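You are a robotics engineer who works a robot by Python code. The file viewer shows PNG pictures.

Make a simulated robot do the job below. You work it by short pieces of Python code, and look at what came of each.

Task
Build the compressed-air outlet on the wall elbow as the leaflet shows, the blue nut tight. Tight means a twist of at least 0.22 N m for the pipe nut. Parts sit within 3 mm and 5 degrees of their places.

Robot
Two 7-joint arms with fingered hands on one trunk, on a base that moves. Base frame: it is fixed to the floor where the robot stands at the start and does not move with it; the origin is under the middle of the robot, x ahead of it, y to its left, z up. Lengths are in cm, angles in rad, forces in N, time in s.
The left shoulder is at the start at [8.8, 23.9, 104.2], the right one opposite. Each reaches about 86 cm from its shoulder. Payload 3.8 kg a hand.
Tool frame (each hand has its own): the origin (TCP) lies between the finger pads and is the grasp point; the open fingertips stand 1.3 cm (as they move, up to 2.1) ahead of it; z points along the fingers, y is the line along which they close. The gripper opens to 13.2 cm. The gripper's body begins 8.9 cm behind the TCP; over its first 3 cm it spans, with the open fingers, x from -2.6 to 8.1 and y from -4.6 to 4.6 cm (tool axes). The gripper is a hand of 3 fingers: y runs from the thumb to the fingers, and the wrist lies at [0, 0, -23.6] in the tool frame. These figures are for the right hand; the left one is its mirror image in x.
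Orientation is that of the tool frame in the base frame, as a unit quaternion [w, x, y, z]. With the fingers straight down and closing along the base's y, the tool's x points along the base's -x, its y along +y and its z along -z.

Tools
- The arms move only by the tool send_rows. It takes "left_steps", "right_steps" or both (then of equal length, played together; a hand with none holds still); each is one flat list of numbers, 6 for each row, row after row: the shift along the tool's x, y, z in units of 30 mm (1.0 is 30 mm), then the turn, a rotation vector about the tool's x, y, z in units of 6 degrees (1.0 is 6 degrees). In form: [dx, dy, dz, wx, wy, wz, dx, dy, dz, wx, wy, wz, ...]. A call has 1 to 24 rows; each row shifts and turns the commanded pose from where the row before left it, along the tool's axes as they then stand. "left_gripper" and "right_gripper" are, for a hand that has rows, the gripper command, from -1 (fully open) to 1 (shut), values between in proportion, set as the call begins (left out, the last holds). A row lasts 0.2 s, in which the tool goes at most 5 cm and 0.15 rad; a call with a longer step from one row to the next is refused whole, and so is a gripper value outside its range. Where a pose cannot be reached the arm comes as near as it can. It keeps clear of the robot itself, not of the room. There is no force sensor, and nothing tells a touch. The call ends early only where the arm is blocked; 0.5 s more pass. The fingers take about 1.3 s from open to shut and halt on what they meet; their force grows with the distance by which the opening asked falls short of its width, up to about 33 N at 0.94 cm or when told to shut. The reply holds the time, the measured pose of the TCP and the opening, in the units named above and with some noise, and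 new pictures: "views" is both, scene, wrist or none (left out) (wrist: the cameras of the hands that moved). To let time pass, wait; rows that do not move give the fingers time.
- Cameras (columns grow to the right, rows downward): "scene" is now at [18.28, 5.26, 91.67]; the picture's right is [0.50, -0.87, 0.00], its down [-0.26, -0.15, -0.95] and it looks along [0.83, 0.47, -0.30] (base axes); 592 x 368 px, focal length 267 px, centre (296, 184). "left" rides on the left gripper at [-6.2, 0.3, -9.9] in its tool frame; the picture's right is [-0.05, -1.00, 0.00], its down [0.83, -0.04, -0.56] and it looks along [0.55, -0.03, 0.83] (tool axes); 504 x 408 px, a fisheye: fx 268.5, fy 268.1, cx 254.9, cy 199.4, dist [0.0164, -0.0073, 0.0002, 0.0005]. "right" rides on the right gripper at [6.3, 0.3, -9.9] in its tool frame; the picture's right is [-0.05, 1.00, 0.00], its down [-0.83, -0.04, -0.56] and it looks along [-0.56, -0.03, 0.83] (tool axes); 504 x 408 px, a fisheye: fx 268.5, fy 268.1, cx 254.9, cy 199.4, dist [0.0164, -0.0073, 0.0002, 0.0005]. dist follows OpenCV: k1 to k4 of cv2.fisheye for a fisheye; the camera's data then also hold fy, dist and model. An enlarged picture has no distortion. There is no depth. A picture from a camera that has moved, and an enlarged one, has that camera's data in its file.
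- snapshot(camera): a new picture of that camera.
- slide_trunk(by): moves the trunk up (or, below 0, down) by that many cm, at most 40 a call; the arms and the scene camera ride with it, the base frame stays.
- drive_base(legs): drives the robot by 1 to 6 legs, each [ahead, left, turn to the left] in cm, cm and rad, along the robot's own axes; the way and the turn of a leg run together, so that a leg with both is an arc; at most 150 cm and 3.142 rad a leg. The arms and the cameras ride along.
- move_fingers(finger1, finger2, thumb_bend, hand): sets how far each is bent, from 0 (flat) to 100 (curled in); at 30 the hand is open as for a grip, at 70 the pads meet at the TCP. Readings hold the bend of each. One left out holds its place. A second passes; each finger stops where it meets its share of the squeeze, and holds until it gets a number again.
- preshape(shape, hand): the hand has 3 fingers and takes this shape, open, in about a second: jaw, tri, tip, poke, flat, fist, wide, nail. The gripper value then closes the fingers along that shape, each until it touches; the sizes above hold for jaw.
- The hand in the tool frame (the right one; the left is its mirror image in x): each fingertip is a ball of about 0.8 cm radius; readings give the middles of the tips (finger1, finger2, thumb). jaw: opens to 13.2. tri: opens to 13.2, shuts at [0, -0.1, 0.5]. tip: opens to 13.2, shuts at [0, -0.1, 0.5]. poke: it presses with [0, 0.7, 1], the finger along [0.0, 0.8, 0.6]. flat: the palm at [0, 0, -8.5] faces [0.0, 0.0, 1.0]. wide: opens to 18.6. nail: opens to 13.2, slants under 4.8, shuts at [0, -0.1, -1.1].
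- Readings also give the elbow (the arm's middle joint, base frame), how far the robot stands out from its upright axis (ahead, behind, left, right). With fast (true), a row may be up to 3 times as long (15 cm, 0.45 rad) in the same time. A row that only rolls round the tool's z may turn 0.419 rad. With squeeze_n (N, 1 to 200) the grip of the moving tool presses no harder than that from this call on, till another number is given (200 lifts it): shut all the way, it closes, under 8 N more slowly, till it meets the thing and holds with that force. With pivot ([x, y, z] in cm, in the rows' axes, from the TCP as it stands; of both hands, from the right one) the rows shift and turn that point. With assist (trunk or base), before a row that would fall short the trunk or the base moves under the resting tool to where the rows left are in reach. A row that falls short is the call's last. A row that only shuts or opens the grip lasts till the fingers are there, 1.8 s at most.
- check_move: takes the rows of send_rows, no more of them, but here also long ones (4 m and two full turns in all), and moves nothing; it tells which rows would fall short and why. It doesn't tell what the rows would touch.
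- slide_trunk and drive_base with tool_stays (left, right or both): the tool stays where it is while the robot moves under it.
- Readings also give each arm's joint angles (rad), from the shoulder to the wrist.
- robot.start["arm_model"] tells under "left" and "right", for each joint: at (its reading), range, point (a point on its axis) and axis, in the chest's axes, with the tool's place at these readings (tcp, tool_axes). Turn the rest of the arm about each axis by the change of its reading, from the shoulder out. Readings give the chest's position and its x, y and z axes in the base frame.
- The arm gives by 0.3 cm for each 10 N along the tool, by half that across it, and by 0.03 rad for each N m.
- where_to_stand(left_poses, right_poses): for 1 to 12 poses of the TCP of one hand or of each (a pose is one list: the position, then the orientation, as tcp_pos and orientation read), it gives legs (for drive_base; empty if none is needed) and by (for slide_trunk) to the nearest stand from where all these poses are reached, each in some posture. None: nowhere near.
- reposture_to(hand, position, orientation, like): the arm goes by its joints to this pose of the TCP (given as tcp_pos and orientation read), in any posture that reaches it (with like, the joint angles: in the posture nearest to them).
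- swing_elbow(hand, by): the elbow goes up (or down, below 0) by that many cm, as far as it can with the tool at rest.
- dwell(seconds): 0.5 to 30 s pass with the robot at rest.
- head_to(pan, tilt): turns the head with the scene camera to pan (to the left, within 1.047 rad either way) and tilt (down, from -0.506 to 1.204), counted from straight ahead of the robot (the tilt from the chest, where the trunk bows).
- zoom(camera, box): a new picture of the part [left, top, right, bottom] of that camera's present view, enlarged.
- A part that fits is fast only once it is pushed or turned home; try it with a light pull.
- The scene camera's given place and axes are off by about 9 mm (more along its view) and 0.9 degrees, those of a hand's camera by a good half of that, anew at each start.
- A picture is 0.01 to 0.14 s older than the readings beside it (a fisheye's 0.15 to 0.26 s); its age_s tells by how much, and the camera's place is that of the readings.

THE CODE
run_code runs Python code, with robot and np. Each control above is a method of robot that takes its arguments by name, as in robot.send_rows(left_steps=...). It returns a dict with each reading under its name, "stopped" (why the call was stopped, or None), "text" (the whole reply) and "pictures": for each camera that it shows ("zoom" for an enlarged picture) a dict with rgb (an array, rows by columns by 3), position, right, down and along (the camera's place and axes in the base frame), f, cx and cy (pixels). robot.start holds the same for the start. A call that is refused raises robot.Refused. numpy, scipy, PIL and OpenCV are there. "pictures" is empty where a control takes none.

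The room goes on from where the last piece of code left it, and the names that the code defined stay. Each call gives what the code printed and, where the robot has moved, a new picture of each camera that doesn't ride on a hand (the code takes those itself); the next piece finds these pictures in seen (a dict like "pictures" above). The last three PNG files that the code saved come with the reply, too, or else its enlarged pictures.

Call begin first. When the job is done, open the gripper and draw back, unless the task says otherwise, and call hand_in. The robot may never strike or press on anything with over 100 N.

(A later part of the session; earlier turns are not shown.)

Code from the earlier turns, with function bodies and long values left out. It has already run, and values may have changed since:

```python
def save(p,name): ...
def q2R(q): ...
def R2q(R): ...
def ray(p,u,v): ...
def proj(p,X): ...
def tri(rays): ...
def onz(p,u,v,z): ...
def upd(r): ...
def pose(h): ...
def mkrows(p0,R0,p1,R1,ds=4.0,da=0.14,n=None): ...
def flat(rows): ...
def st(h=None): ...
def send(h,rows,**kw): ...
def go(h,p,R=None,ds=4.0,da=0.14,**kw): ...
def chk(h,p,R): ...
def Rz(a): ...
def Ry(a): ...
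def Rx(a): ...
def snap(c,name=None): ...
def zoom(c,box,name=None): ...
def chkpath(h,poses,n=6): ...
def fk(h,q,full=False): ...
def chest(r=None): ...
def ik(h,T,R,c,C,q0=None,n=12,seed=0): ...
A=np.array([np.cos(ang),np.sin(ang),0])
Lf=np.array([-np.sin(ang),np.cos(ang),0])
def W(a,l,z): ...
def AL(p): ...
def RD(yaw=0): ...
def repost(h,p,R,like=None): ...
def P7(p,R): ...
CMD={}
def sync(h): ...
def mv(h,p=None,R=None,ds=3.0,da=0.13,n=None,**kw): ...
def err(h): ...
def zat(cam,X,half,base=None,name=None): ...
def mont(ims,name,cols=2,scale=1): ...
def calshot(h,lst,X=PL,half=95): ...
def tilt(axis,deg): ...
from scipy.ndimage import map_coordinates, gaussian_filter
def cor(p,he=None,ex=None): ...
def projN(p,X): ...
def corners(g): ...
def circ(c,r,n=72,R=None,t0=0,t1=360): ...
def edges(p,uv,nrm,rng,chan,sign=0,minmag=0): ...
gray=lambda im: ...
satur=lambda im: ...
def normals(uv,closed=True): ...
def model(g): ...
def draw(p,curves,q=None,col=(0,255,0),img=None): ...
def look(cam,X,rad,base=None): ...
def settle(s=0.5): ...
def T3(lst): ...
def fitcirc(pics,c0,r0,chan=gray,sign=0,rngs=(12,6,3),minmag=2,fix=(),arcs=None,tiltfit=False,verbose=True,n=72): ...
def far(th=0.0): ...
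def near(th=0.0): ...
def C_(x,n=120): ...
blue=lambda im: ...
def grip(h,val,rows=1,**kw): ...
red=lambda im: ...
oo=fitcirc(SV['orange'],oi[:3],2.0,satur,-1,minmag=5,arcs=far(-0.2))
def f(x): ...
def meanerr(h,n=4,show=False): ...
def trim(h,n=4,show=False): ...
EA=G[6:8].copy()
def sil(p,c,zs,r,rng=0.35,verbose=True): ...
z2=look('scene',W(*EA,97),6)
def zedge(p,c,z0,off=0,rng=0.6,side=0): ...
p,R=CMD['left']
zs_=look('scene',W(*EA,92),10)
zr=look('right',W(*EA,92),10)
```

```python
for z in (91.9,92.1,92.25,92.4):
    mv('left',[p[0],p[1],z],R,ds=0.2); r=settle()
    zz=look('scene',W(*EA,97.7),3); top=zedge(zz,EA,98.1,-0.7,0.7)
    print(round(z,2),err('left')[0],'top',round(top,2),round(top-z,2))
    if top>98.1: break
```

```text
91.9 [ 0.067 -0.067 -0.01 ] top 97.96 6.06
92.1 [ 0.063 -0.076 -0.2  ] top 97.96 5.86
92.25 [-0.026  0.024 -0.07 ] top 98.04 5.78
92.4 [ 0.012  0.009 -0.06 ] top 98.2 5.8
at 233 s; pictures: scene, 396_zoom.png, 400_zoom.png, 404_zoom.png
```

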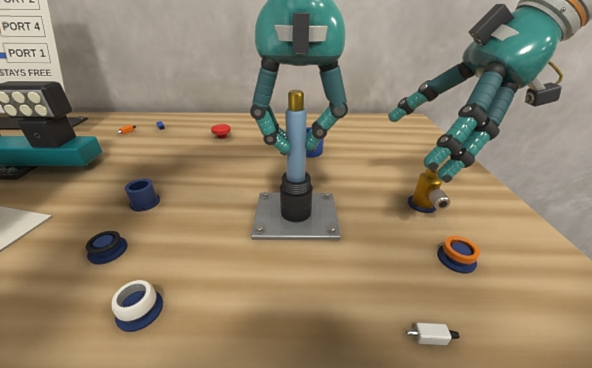

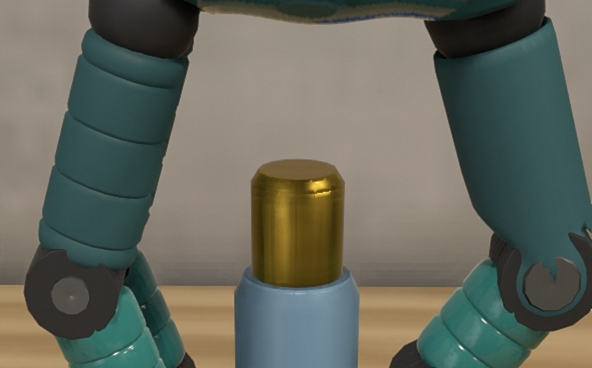

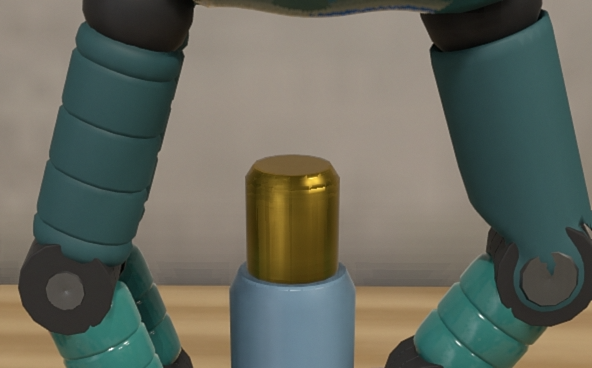

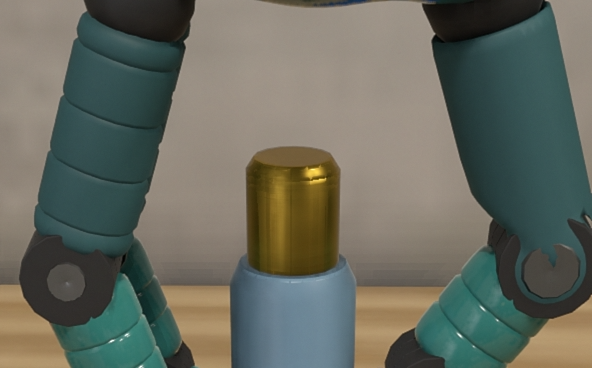

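```python
mv('left',[p[0],p[1],91.7],R,ds=0.2); settle(); mv('left',[p[0],p[1],92.0],R,ds=0.2)
grip('left',0.3,squeeze_n=10); grip('left',0.0); settle()
mv('left',[p[0],p[1],103],R,ds=2)
BK=np.array([55.79,31.70]); WH=np.array([47.94,23.60]); OR=np.array([54.81,-12.23])
mv('left',W(54,30,103),RD(0))
mv('left',W(53,26,90),tilt(Lf,-25)@RD(-90)); settle()
a1=look('left',W(*BK,81.3),3); a2=look('right',W(*BK,81.3),3);a3=look('right',W(*WH,81.5),3)
cv=[C_(np.r_[BK,81.55,1.93]),C_(np.r_[BK,80.0,2.2])]
mont([draw(a1,cv),draw(a2,cv)[::-1,::-1],draw(a3,[C_(np.r_[WH,82.75,1.68]),C_(np.r_[WH,81.3,1.9]),C_(np.r_[WH,80.0,2.2])])[::-1,::-1]],'m.png',3)
```

```text
at 245 s; pictures: scene, m.png
```

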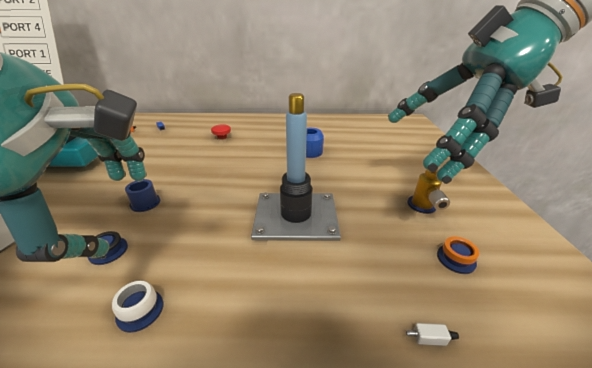

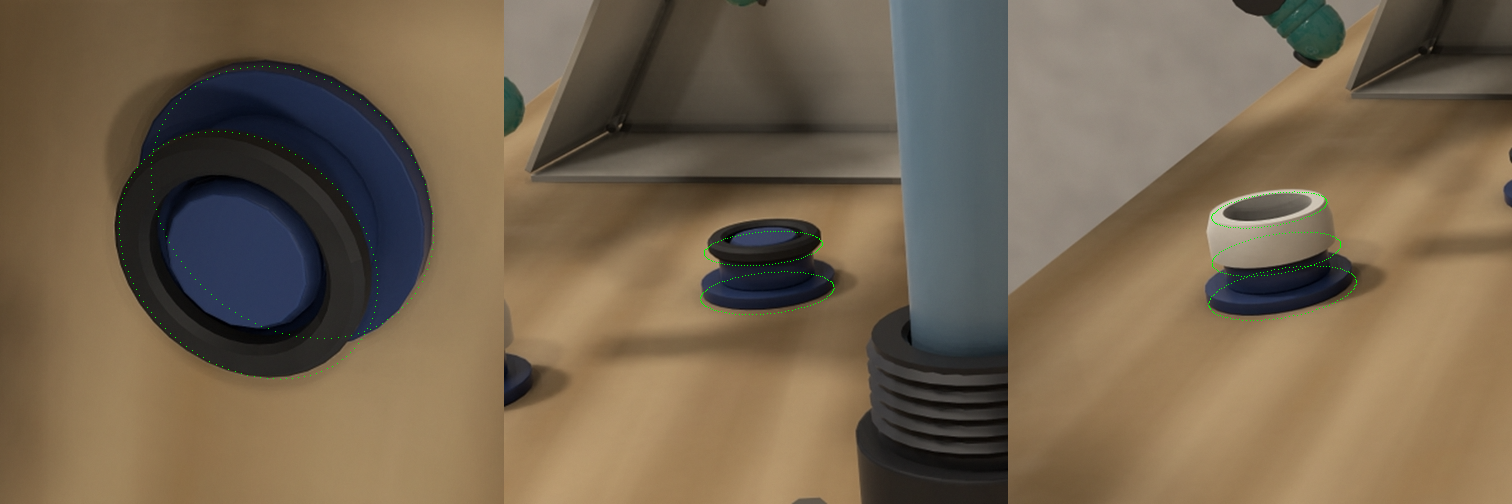

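```python
R=RD(0)
mv('left',W(54,29,92),R)
mv('left',W(*BK,86)-0.09*R[:,1],R); grip('left',0.15)
mv('left',W(*BK,82.1)-0.09*R[:,1],R,ds=1); settle()
e=meanerr('left',5,True); print(e)
a1=look('left',W(*BK,81.6),4.5); a2=look('right',W(*BK,81.6),4);a3=look('scene',W(*BK,81.6),4)
mont([a1,a2['rgb'][::-1,::-1],a3],'m.png',3)
```

```text
[[ 0.089  0.073  0.02   0.006 -0.001 -0.001]
 [ 0.076  0.068  0.02   0.006 -0.001 -0.001]
 [ 0.03   0.087 -0.01   0.006 -0.001 -0.001]
 [-0.056  0.273  0.09   0.006 -0.001 -0.001]
 [ 0.074  0.036  0.05   0.006 -0.001 -0.001]]
[ 0.043  0.107  0.034  0.006 -0.001 -0.001]
at 258 s; pictures: scene, m.png
```

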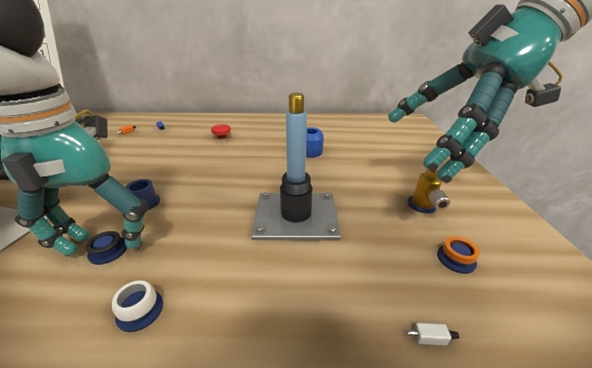

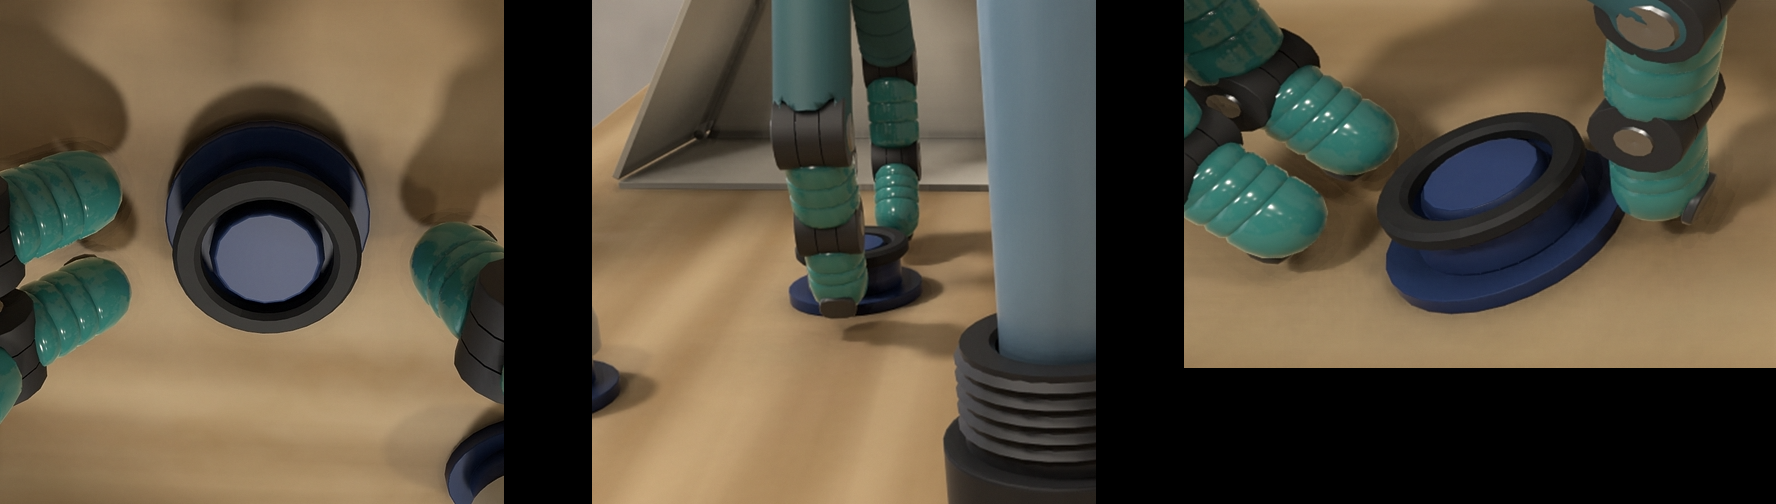

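```python
p,R=CMD['left']; CMD['left']=(p+W(0.04,0.07,0),R); mv('left',p,R)
grip('left',0.3); r=grip('left',1.0,squeeze_n=6); r=settle(); print(r['left_finger_gap'],r['left_fingertips'],err('left'))
a1=look('left',W(*BK,81.6),4.5);a3=look('scene',W(*BK,81.6),4)
mv('left',p+[0,0,1.2],ds=0.3); mv('left',p+[0,0,3],ds=0.8); r=settle(); print(r['left_finger_gap'],r['left_fingertips'],err('left'))
a2=look('left',W(*BK,84.6),4.5);a4=look('scene',W(*BK,84.),4)
mont([a1,a3,a2,a4],'m.png',2)
```

```text
3.03 [[-1.14, 2.43, 0.5], [1.17, 2.24, 0.64], [-0.01, -2.42, 0.4]] (array([0.069, 0.049, 0.04 ]), array([ 0.006, -0.001, -0.001]))
3.02 [[-1.14, 2.43, 0.5], [1.17, 2.24, 0.64], [-0.01, -2.42, 0.4]] (array([ 0.063,  0.008, -0.05 ]), array([ 0.006, -0.001, -0.001]))
at 264 s; pictures: scene, m.png
```

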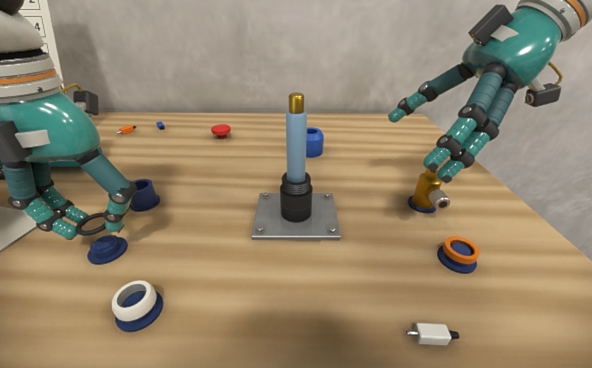

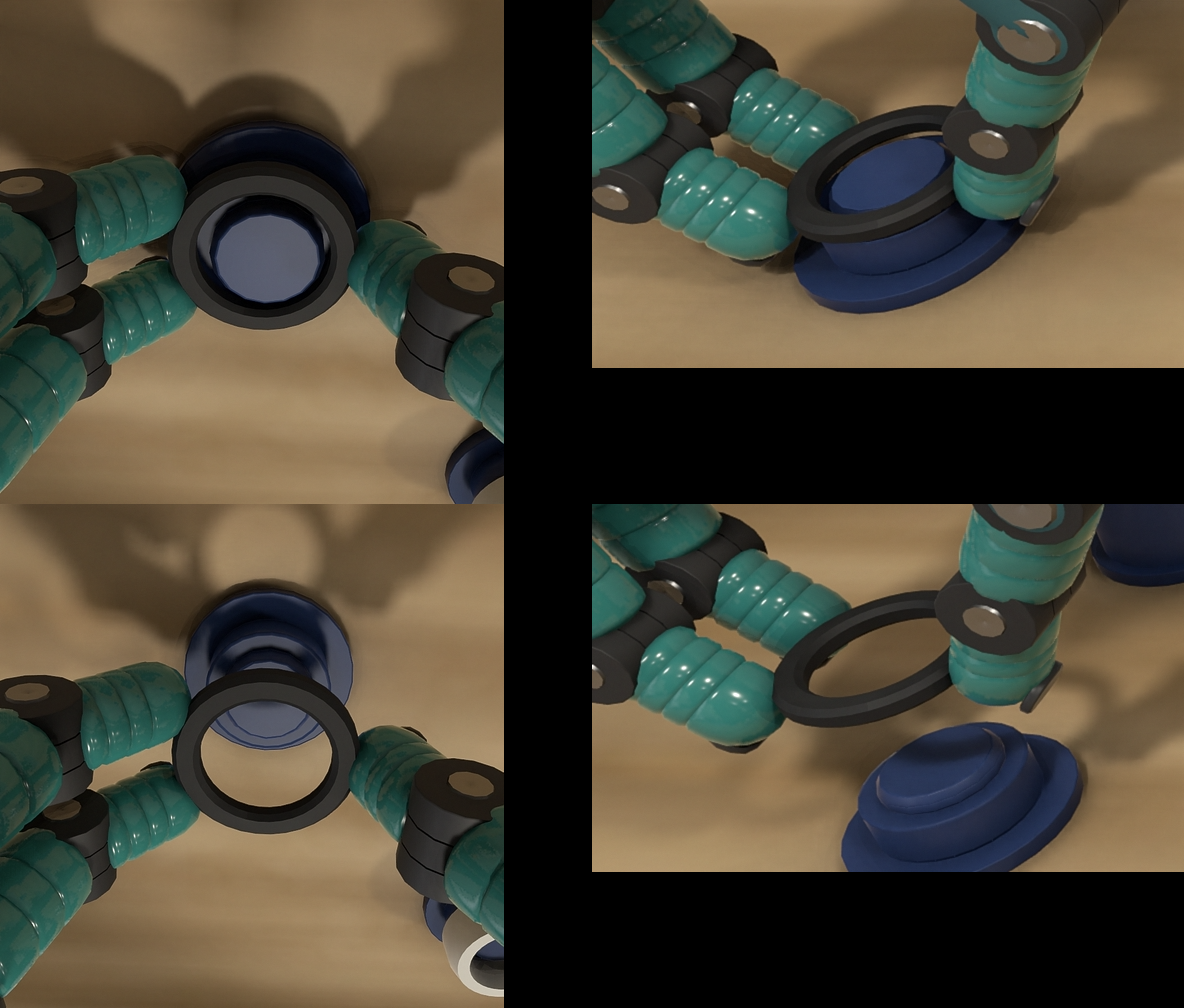

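```python
p,R=CMD['left']
mv('left',[p[0],p[1],101.5],ds=2.5)
mv('left',W(*EA,101.5)-0.09*R[:,1],ds=2.5); mv('left',W(*EA,99.6)-0.09*R[:,1],ds=1); settle(1); print(err('left'))
X=W(*EA,98.3)
a1=look('left',X,3.5); a2=look('right',X,3.5);a3=look('scene',X,3)
mont([a1,a2['rgb'][::-1,::-1],a3],'m.png',3)
```

```text
(array([ 0.018,  0.073, -0.17 ]), array([ 0.006, -0.001, -0.001]))
at 270 s; pictures: scene, m.png
```

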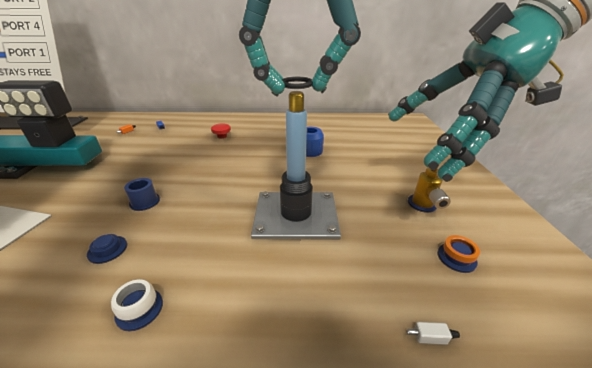

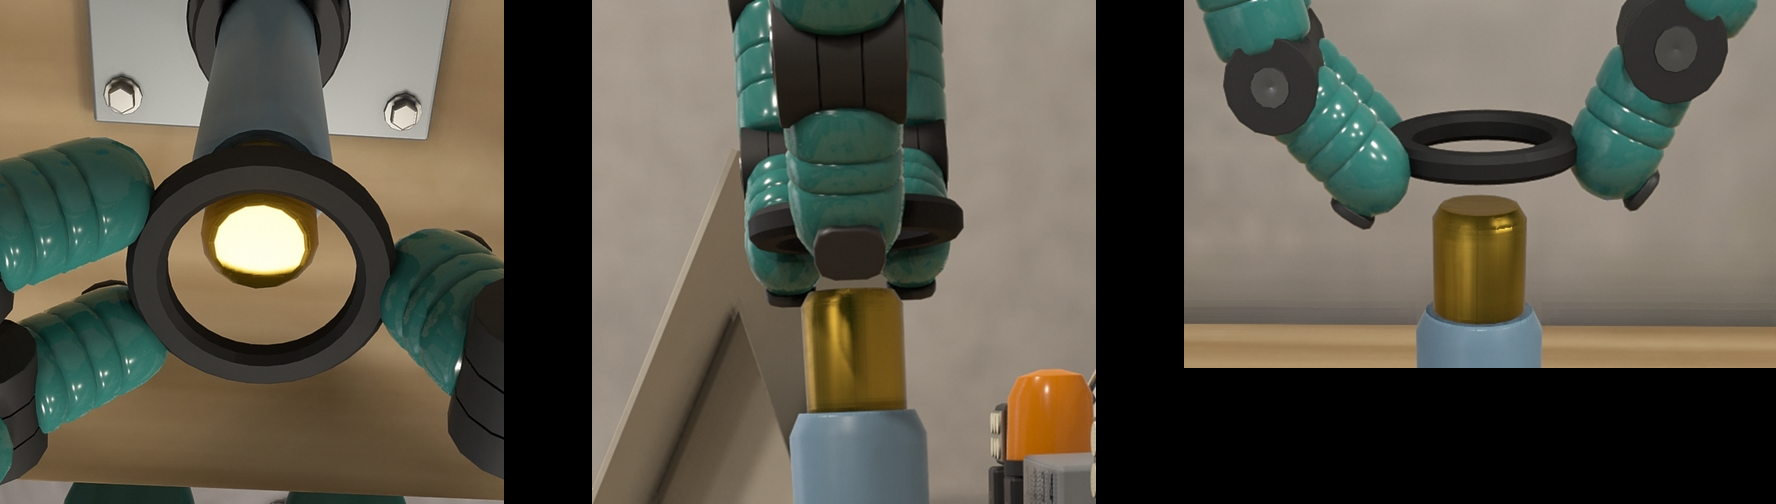

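```python
def pipeaxis(zs=(88,89.5,91,92.5,94,95.3)):
    out={}
    for cam in ('scene','right'):
        p=look(cam,W(*EA,90.5),7.5)
        s=sil(p,EA,zs,1.24); b=sil(p,EA,[83,84,84.5],2.28); out[cam]=(s,b)
    return out
pipeaxis()
sil(a2,EA,[95.3],1.24); sil(a2,EA,[96.5,97.3],.88); sil(a2,EA,[99.2,99.3],1.9)
sil(a3,EA,[95.3],1.24); sil(a3,EA,[96.5,97.3],.88); sil(a3,EA,[99.2,99.3],1.3)
p,R=CMD['left']; p=p+W(-0.11,0.17,0)
mv('left',p); mv('left',[p[0],p[1],96.9],ds=0.6); settle()
X=W(*EA,96.3)
a1=look('left',X,3.5); a2=look('right',X,3.5);a3=look('scene',X,3)
mont([a1,a2['rgb'][::-1,::-1],a3],'m.png',3)
```

```text
scene l z88.0:+0.08(r1.26) z89.5:+0.07(r1.23) z91.0:+0.07(r1.25) z92.5:+0.06(r1.25) z94.0:+0.04(r1.24) z95.3:+0.04(r1.24)
scene l z83.0:+0.08(r2.27) z84.0:+0.08(r2.27) z84.5:+0.08(r2.26)
right a z88.0:+0.03(r1.26) z89.5:+0.03(r1.25) z91.0:+0.03(r1.26) z92.5:+0.05(r1.29) z94.0:+0.01(r1.25) z95.3:+0.01(r1.24)
right a z83.0:+0.04(r2.32) z84.0:+0.00(r2.29) z84.5:+0.16(r2.45)
right a z95.3:+0.01(r1.24)
right a z96.5:+0.09(r0.81) z97.3:+0.01(r0.89)
right a z99.2:+0.15(r1.84) z99.3:+0.12(r1.87)
scene l z95.3:+0.03(r1.24)
scene l z96.5:+0.03(r0.88) z97.3:+0.02(r0.88)
scene l z99.2:-0.06(r1.58) z99.3:-0.01(r1.63)
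at 272 s; pictures: scene, m.png
```

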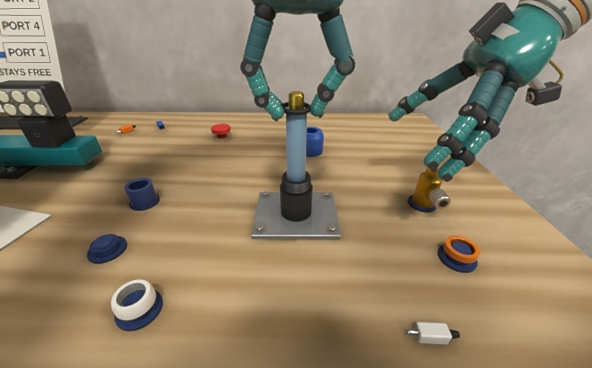

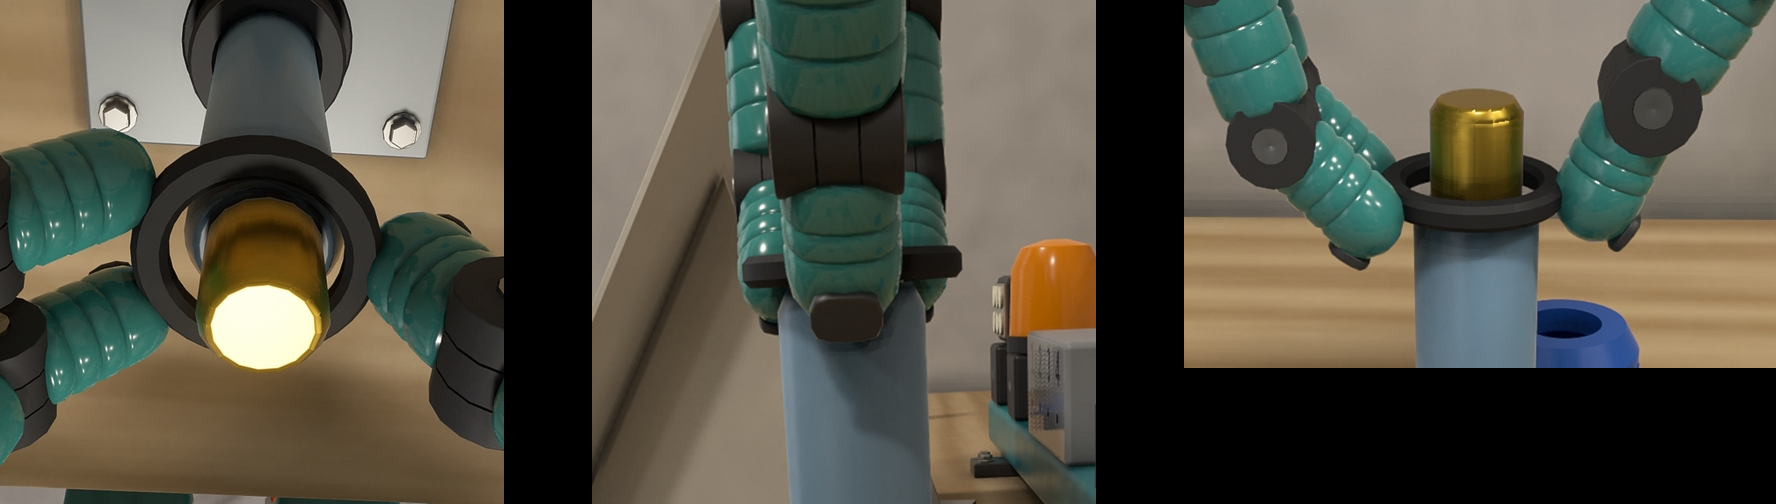

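```python
p,R=CMD['left']; p=p+W(0,-0.08,0)
mv('left',p); mv('left',[p[0],p[1],95.3],ds=0.3); r=settle(); print(err('left'),r['left_fingertips'])
X=W(*EA,95)
a1=look('left',X,3.5); a2=look('right',X,3.5);a3=look('scene',X,3)
mont([a1,a2['rgb'][::-1,::-1],a3],'m.png',3)
```

```text
(array([ 0.065, -0.013, -0.22 ]), array([ 0.006, -0.001, -0.001])) [[-1.19, 2.27, 0.49], [1.24, 2.07, 0.48], [-0.01, -2.42, 0.4]]
at 275 s; pictures: scene, m.png
```

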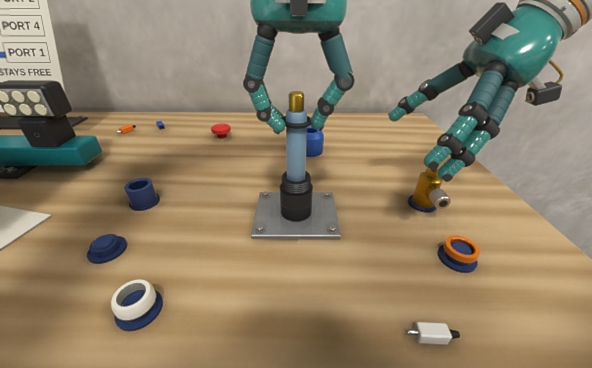

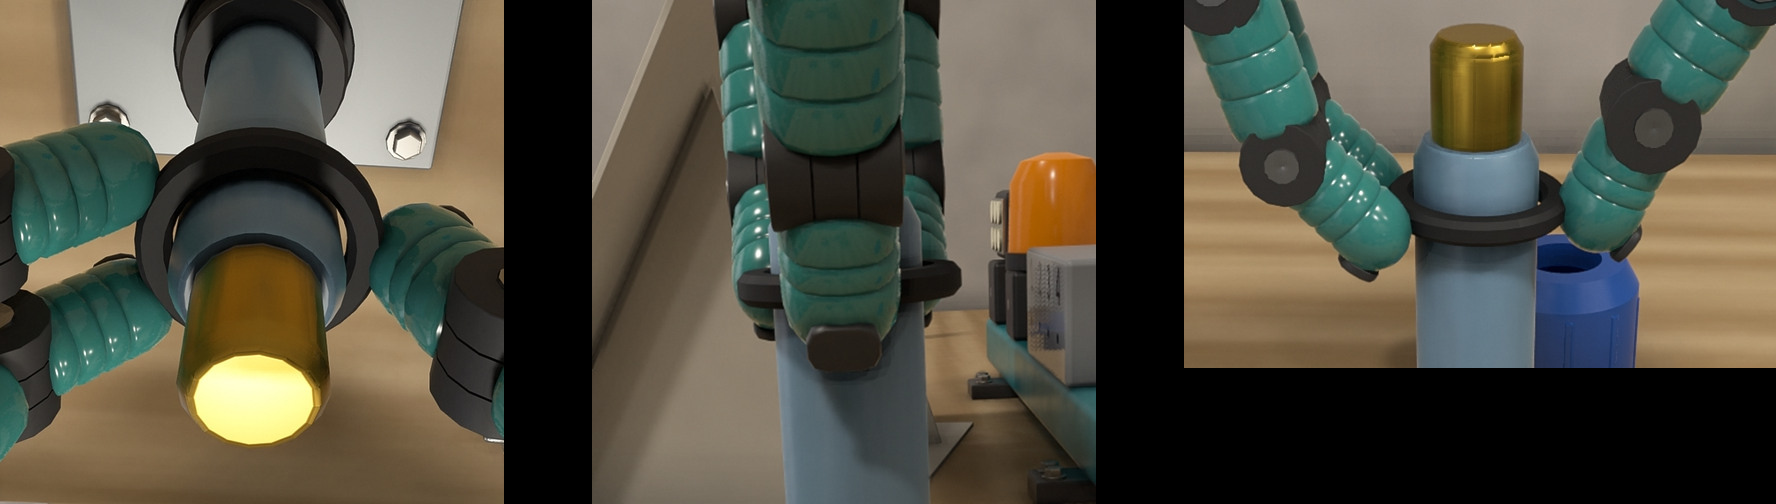

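```python
mv('left',[p[0],p[1],90.6],ds=0.6); r=settle(); print(err('left'),r['left_fingertips'])
a4=look('scene',W(*EA,93),8)
grip('left',0.2); r=settle(1)
X=W(*EA,88)
a2=look('right',X,4.5);a3=look('scene',X,4)
mont([a4,a2['rgb'][::-1,::-1],a3],'m.png',3)
```

```text
(array([ 0.011, -0.013, -0.31 ]), array([ 0.006, -0.001, -0.001])) [[-1.19, 2.27, 0.49], [1.24, 2.07, 0.48], [0.0, -2.41, 0.45]]
at 280 s; pictures: scene, m.png
```

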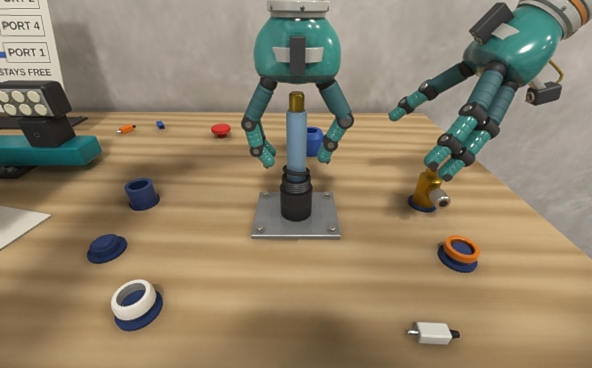

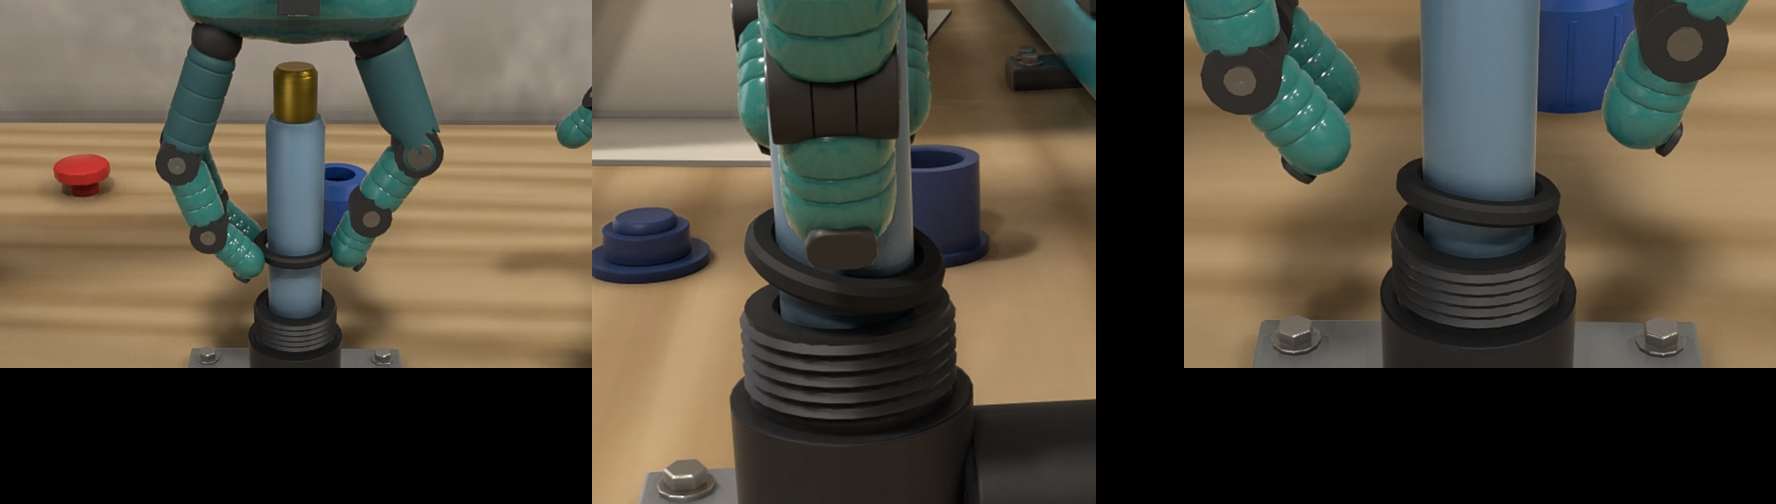

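```python
r=settle(2)
a2=look('right',X,4.5);a3=look('scene',X,4); a1=look('left',X,4)
mont([a1,a2['rgb'][::-1,::-1],a3],'m.png',3)
```

```text
at 282 s; pictures: scene, m.png
```

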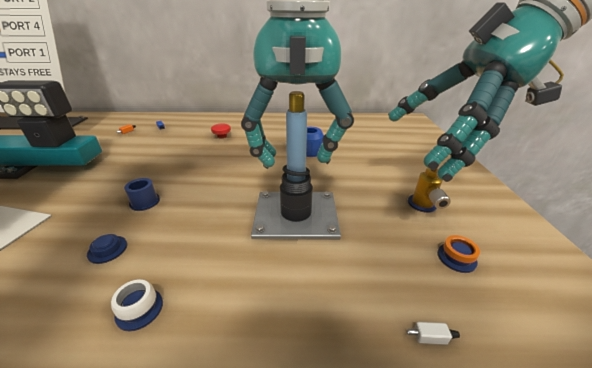

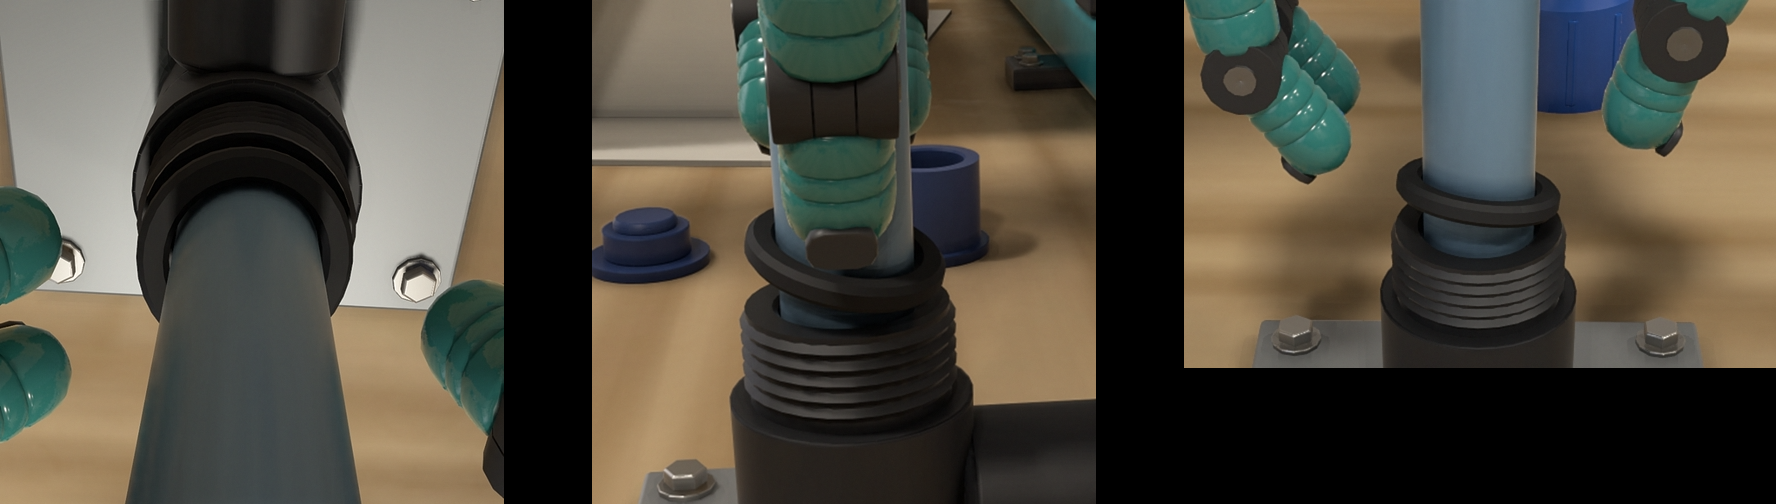

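```python
R=CMD['left'][1]; p=W(*EA,91)-0.1*R[:,1]
mv('left',p); r=grip('left',0.66); r=settle(); print(r['left_fingertips'])
ims=[]
for z in (90.4,90.0):
    mv('left',[p[0],p[1],z],ds=0.15); r=settle(); print(err('left'))
    ims+= [look('right',X,4.5)['rgb'][::-1,::-1],look('scene',X,4)]
mont(ims,'m.png',2)
```

```text
[[-1.16, 1.78, 0.47], [1.23, 1.77, 0.57], [0.05, -1.82, 0.31]]
(array([-0.04 , -0.034, -0.18 ]), array([ 0.006, -0.001, -0.001]))
(array([ 0.063,  0.14 , -0.11 ]), array([ 0.006, -0.001, -0.001]))
at 288 s; pictures: scene, m.png
```

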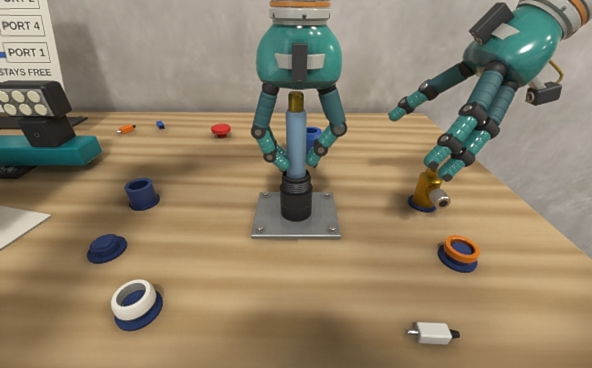

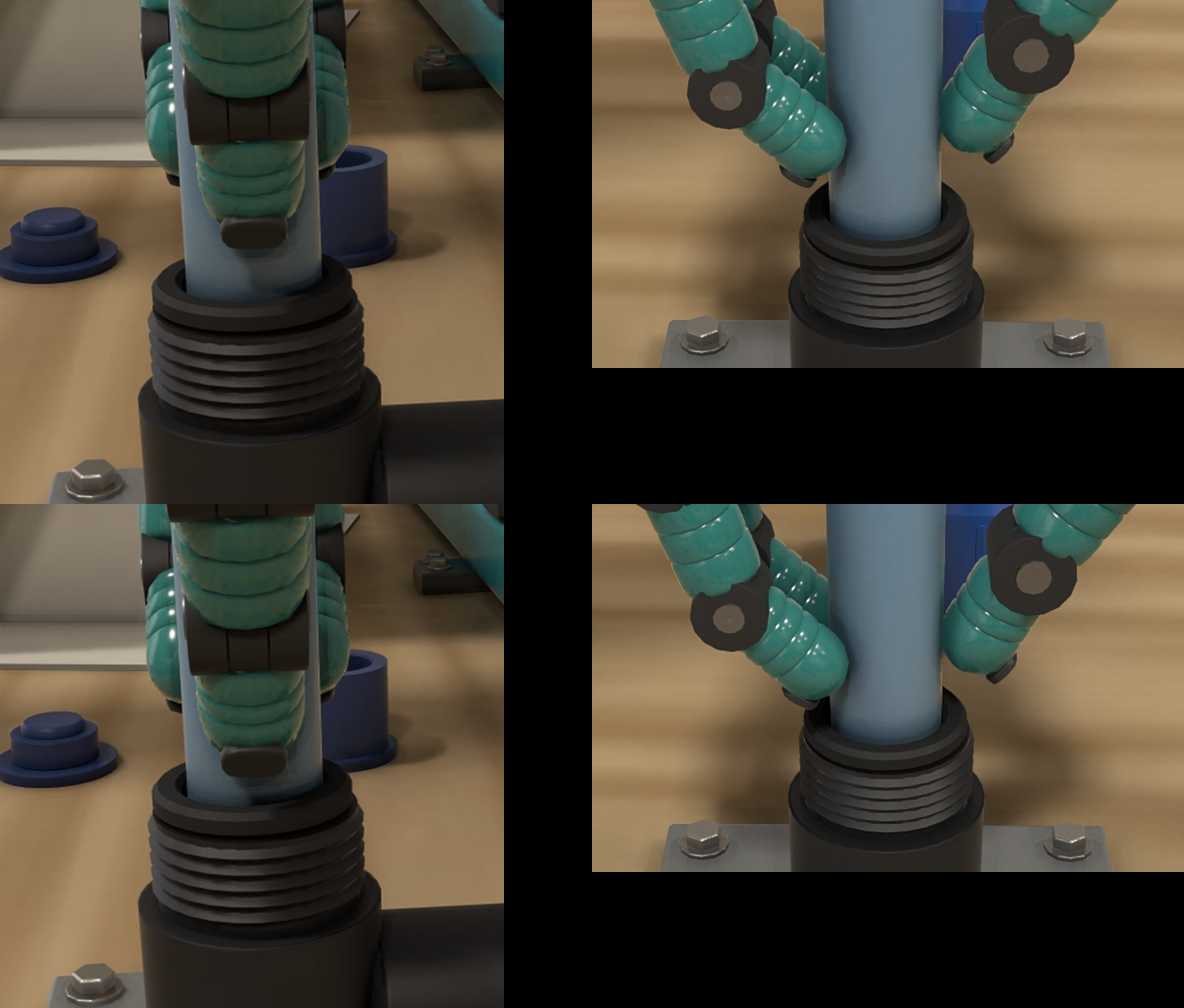

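```python
grip('left',0.1); p,R=CMD['left']; mv('left',[p[0],p[1],103],ds=2)
SIDEL=(W(62.8,22.5,93.5),tilt(A,-38)@RD(90))
mv('left',W(62.8,22.5,102),RD(45)); mv('left',*SIDEL)
R=RD(0)
mv('right',W(56,-12,95),R); grip('right',0.15)
mv('right',W(*OR,85)-0.09*R[:,1],R); settle(); trim('right',5,True)
mv('right',W(*OR,82.15)-0.09*R[:,1],R,ds=1); e=meanerr('right',4); print(e)
a1=look('right',W(*OR,81.6),4.5); a2=look('left',W(*OR,81.6),4);a3=look('scene',W(*OR,81.6),4)
mont([a1,a2['rgb'][::-1,::-1],a3],'m.png',3)
```

```text
[[ 0.236 -0.016 -0.01  -0.002  0.     0.005]
 [ 0.294 -0.061 -0.09  -0.002  0.     0.005]
 [ 0.303 -0.065 -0.08  -0.002  0.     0.005]
 [ 0.303 -0.011  0.15  -0.002  0.     0.005]
 [ 0.269 -0.148  0.12  -0.002  0.     0.005]]
trimmed [ 0.281 -0.06   0.018 -0.002  0.     0.005]
[-0.08  -0.158  0.02  -0.004  0.001 -0.005]
at 314 s; pictures: scene, m.png
```

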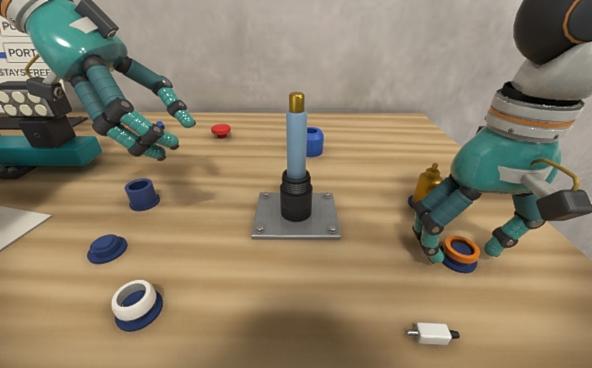

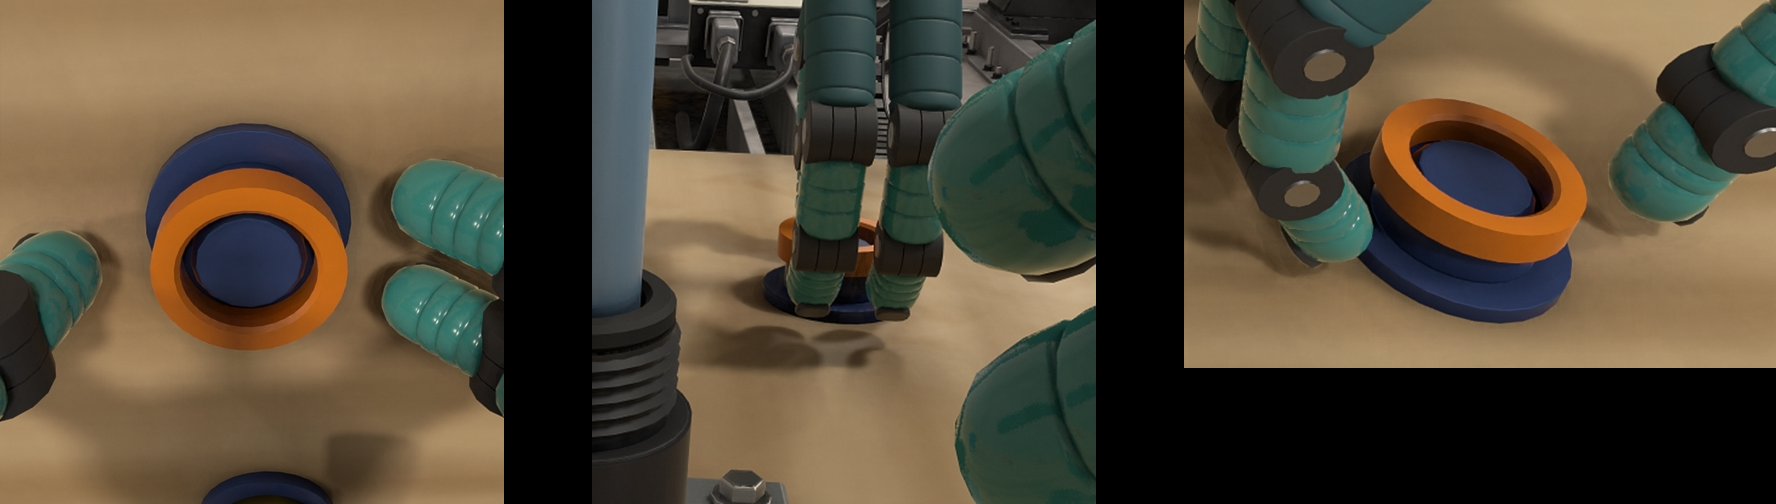

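```python
def intool(p,X):
    P,R=p['pose']; return R.T@(np.array(X)-P)
x=fitcirc([a1],oo[:3],1.9,lambda im:im[...,0]-im[...,2],-1,arcs=far(-0.3),fix=('r',),rngs=(15,6,3)); t=intool(a1,W(*x[:3])); print(t)
p,R=CMD['right']; d=R@np.array([t[0],t[1]-0.09,0]); print(AL(d))
if np.linalg.norm(d)<0.4:
    mv('right',p+d); p=p+d
    grip('right',0.3); r=grip('right',1.0,squeeze_n=6); r=settle(); print(r['right_finger_gap'],r['right_fingertips'],err('right'))
    a1=look('right',W(*OR,81.6),4.5);a3=look('scene',W(*OR,81.6),4)
    mv('right',p+[0,0,1.2],ds=0.3); mv('right',p+[0,0,3],ds=0.8); r=settle(); print(r['right_finger_gap'],r['right_fingertips'],err('right'))
    a2=look('right',W(*OR,84.6),4.5);a4=look('scene',W(*OR,84.),4)
    mont([a1,a3,a2,a4],'m.png',2)
```

```text
circle [ 54.957 -12.256  82.155   1.9     0.      0.   ] n 43 res 0.21
[-0.226  0.223  0.014]
[0.226 0.133 0.   ]
3.0 [[1.18, 2.26, 0.43], [-1.24, 2.0, 0.51], [0.01, -2.36, 0.38]] (array([-0.005, -0.002, -0.01 ]), array([-0.004,  0.001, -0.005]))
3.0 [[1.18, 2.26, 0.43], [-1.24, 2.0, 0.51], [0.01, -2.36, 0.38]] (array([-0.059, -0.002,  0.1  ]), array([-0.004,  0.001, -0.005]))
at 320 s; pictures: scene, m.png
```

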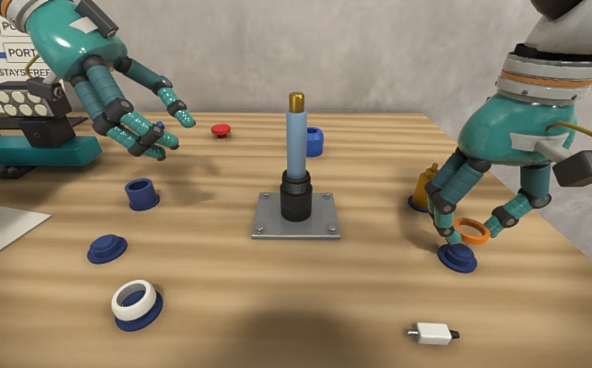

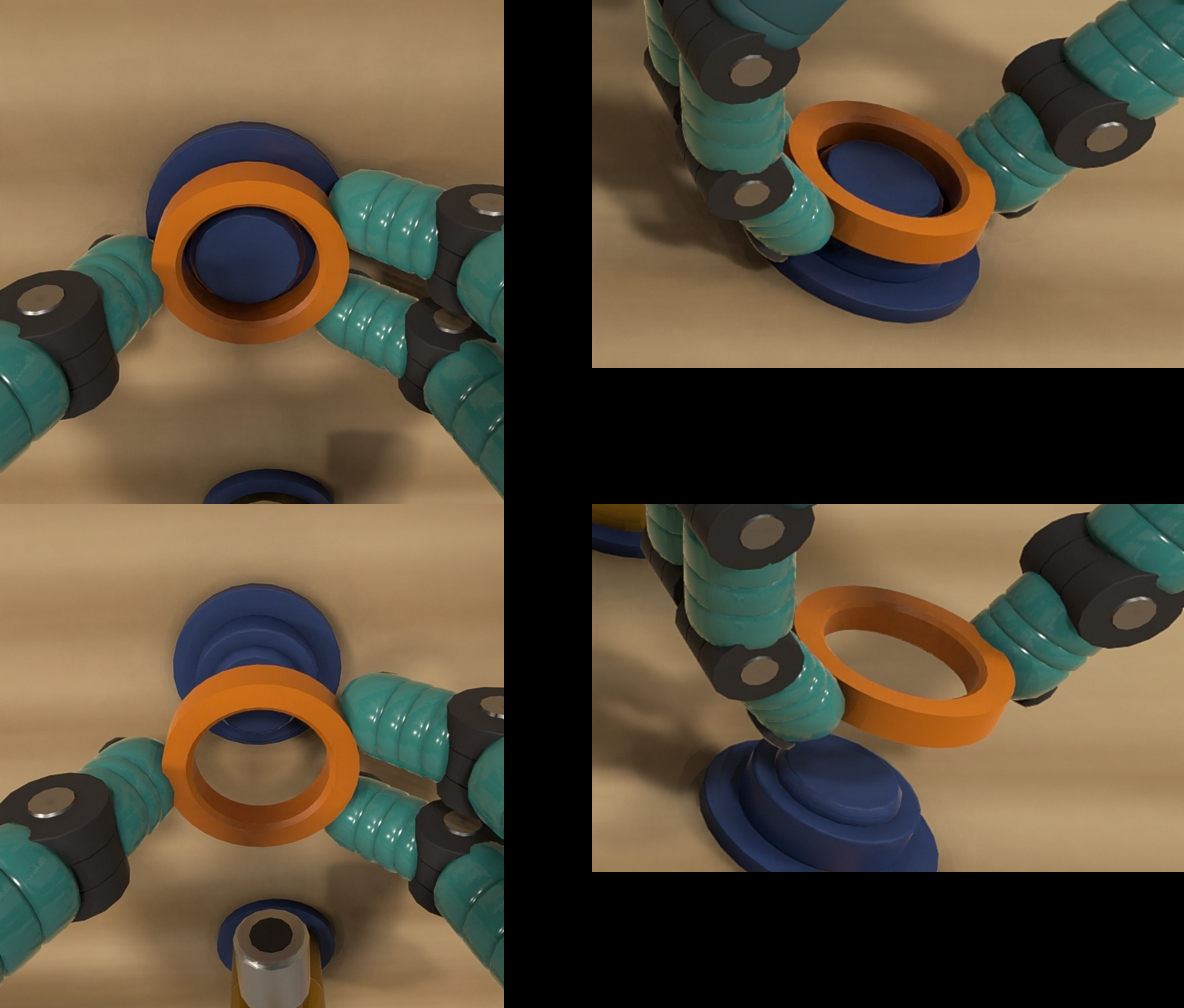

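```python
p,R=CMD['right']
mv('right',[p[0],p[1],101.5],ds=2.5)
mv('right',W(*EA,101.5)-0.09*R[:,1],ds=2.5); mv('right',W(*EA,99.6)-0.09*R[:,1],ds=1); settle(1); print(err('right'))
def three(h,X,rad=3.5,name='m.png'):
    o='left' if h=='right' else 'right'
    a1=look(h,X,rad); a2=look(o,X,rad);a3=look('scene',X,rad*0.86)
    if name: mont([a1,a2['rgb'][::-1,::-1],a3],name,3)
    return a1,a2,a3
a1,a2,a3=three('right',W(*EA,98.3))
for q in (a2,a3):
    sil(q,EA,[95.3],1.24); sil(q,EA,[96.7,97.3],.88,0.25); sil(q,EA,[99.0,99.2,99.4],1.9)
```

```text
(array([ 0.092, -0.011,  0.19 ]), array([-0.004,  0.001, -0.005]))
left a z95.3:+0.04(r1.29)
left a z96.7:+0.01(r0.90) z97.3:+0.01(r0.90)
left a z99.0:+0.14(r1.86) z99.2:-0.06(r2.10) z99.4:-0.03(r2.13)
scene l z95.3:+0.01(r1.24)
scene l z96.7:+0.00(r0.88) z97.3:+0.00(r0.88)
scene l z99.0:-0.17(r1.72) z99.2:+0.02(r1.90) z99.4:-0.11(r1.77)
at 326 s; pictures: scene, m.png
```

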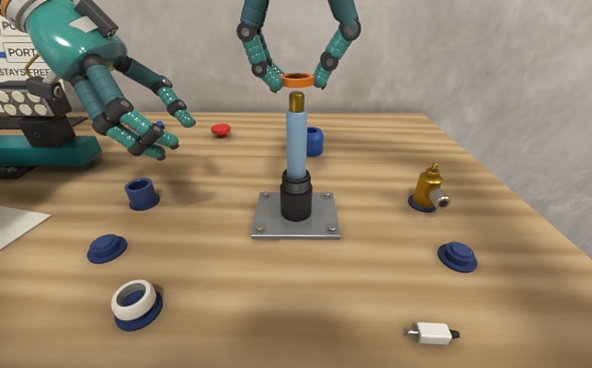

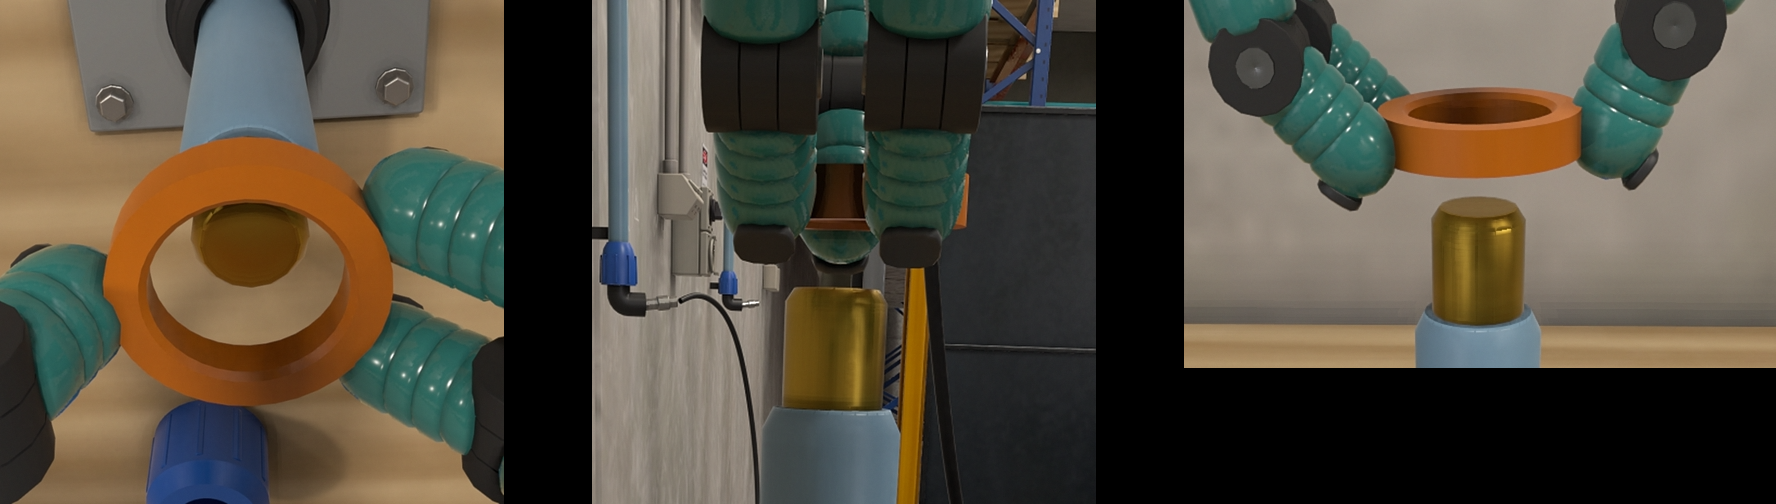

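```python
p,R=CMD['right']; p=p+W(0.27,0.03,0)
mv('right',p); mv('right',[p[0],p[1],96.9],ds=0.6); settle()
a1,a2,a3=three('right',W(*EA,96.3))
for q in (a2,a3):
    sil(q,EA,[94,95],1.24); sil(q,EA,[96.6,96.8],1.9)
print(zedge(a3,EA,96.3,1.9,0.4),zedge(a3,EA,97.1,1.9,0.3))
```

```text
left a z94.0:+0.05(r1.29) z95.0:+0.07(r1.32)
left a z96.6:+0.14(r2.08) z96.8:+0.15(r2.09)
scene l z94.0:+0.01(r1.24) z95.0:+0.01(r1.23)
scene l z96.6:-0.03(r1.76) z96.8:+0.04(r1.83)
96.11 97.05499999999999
at 328 s; pictures: scene, m.png
```

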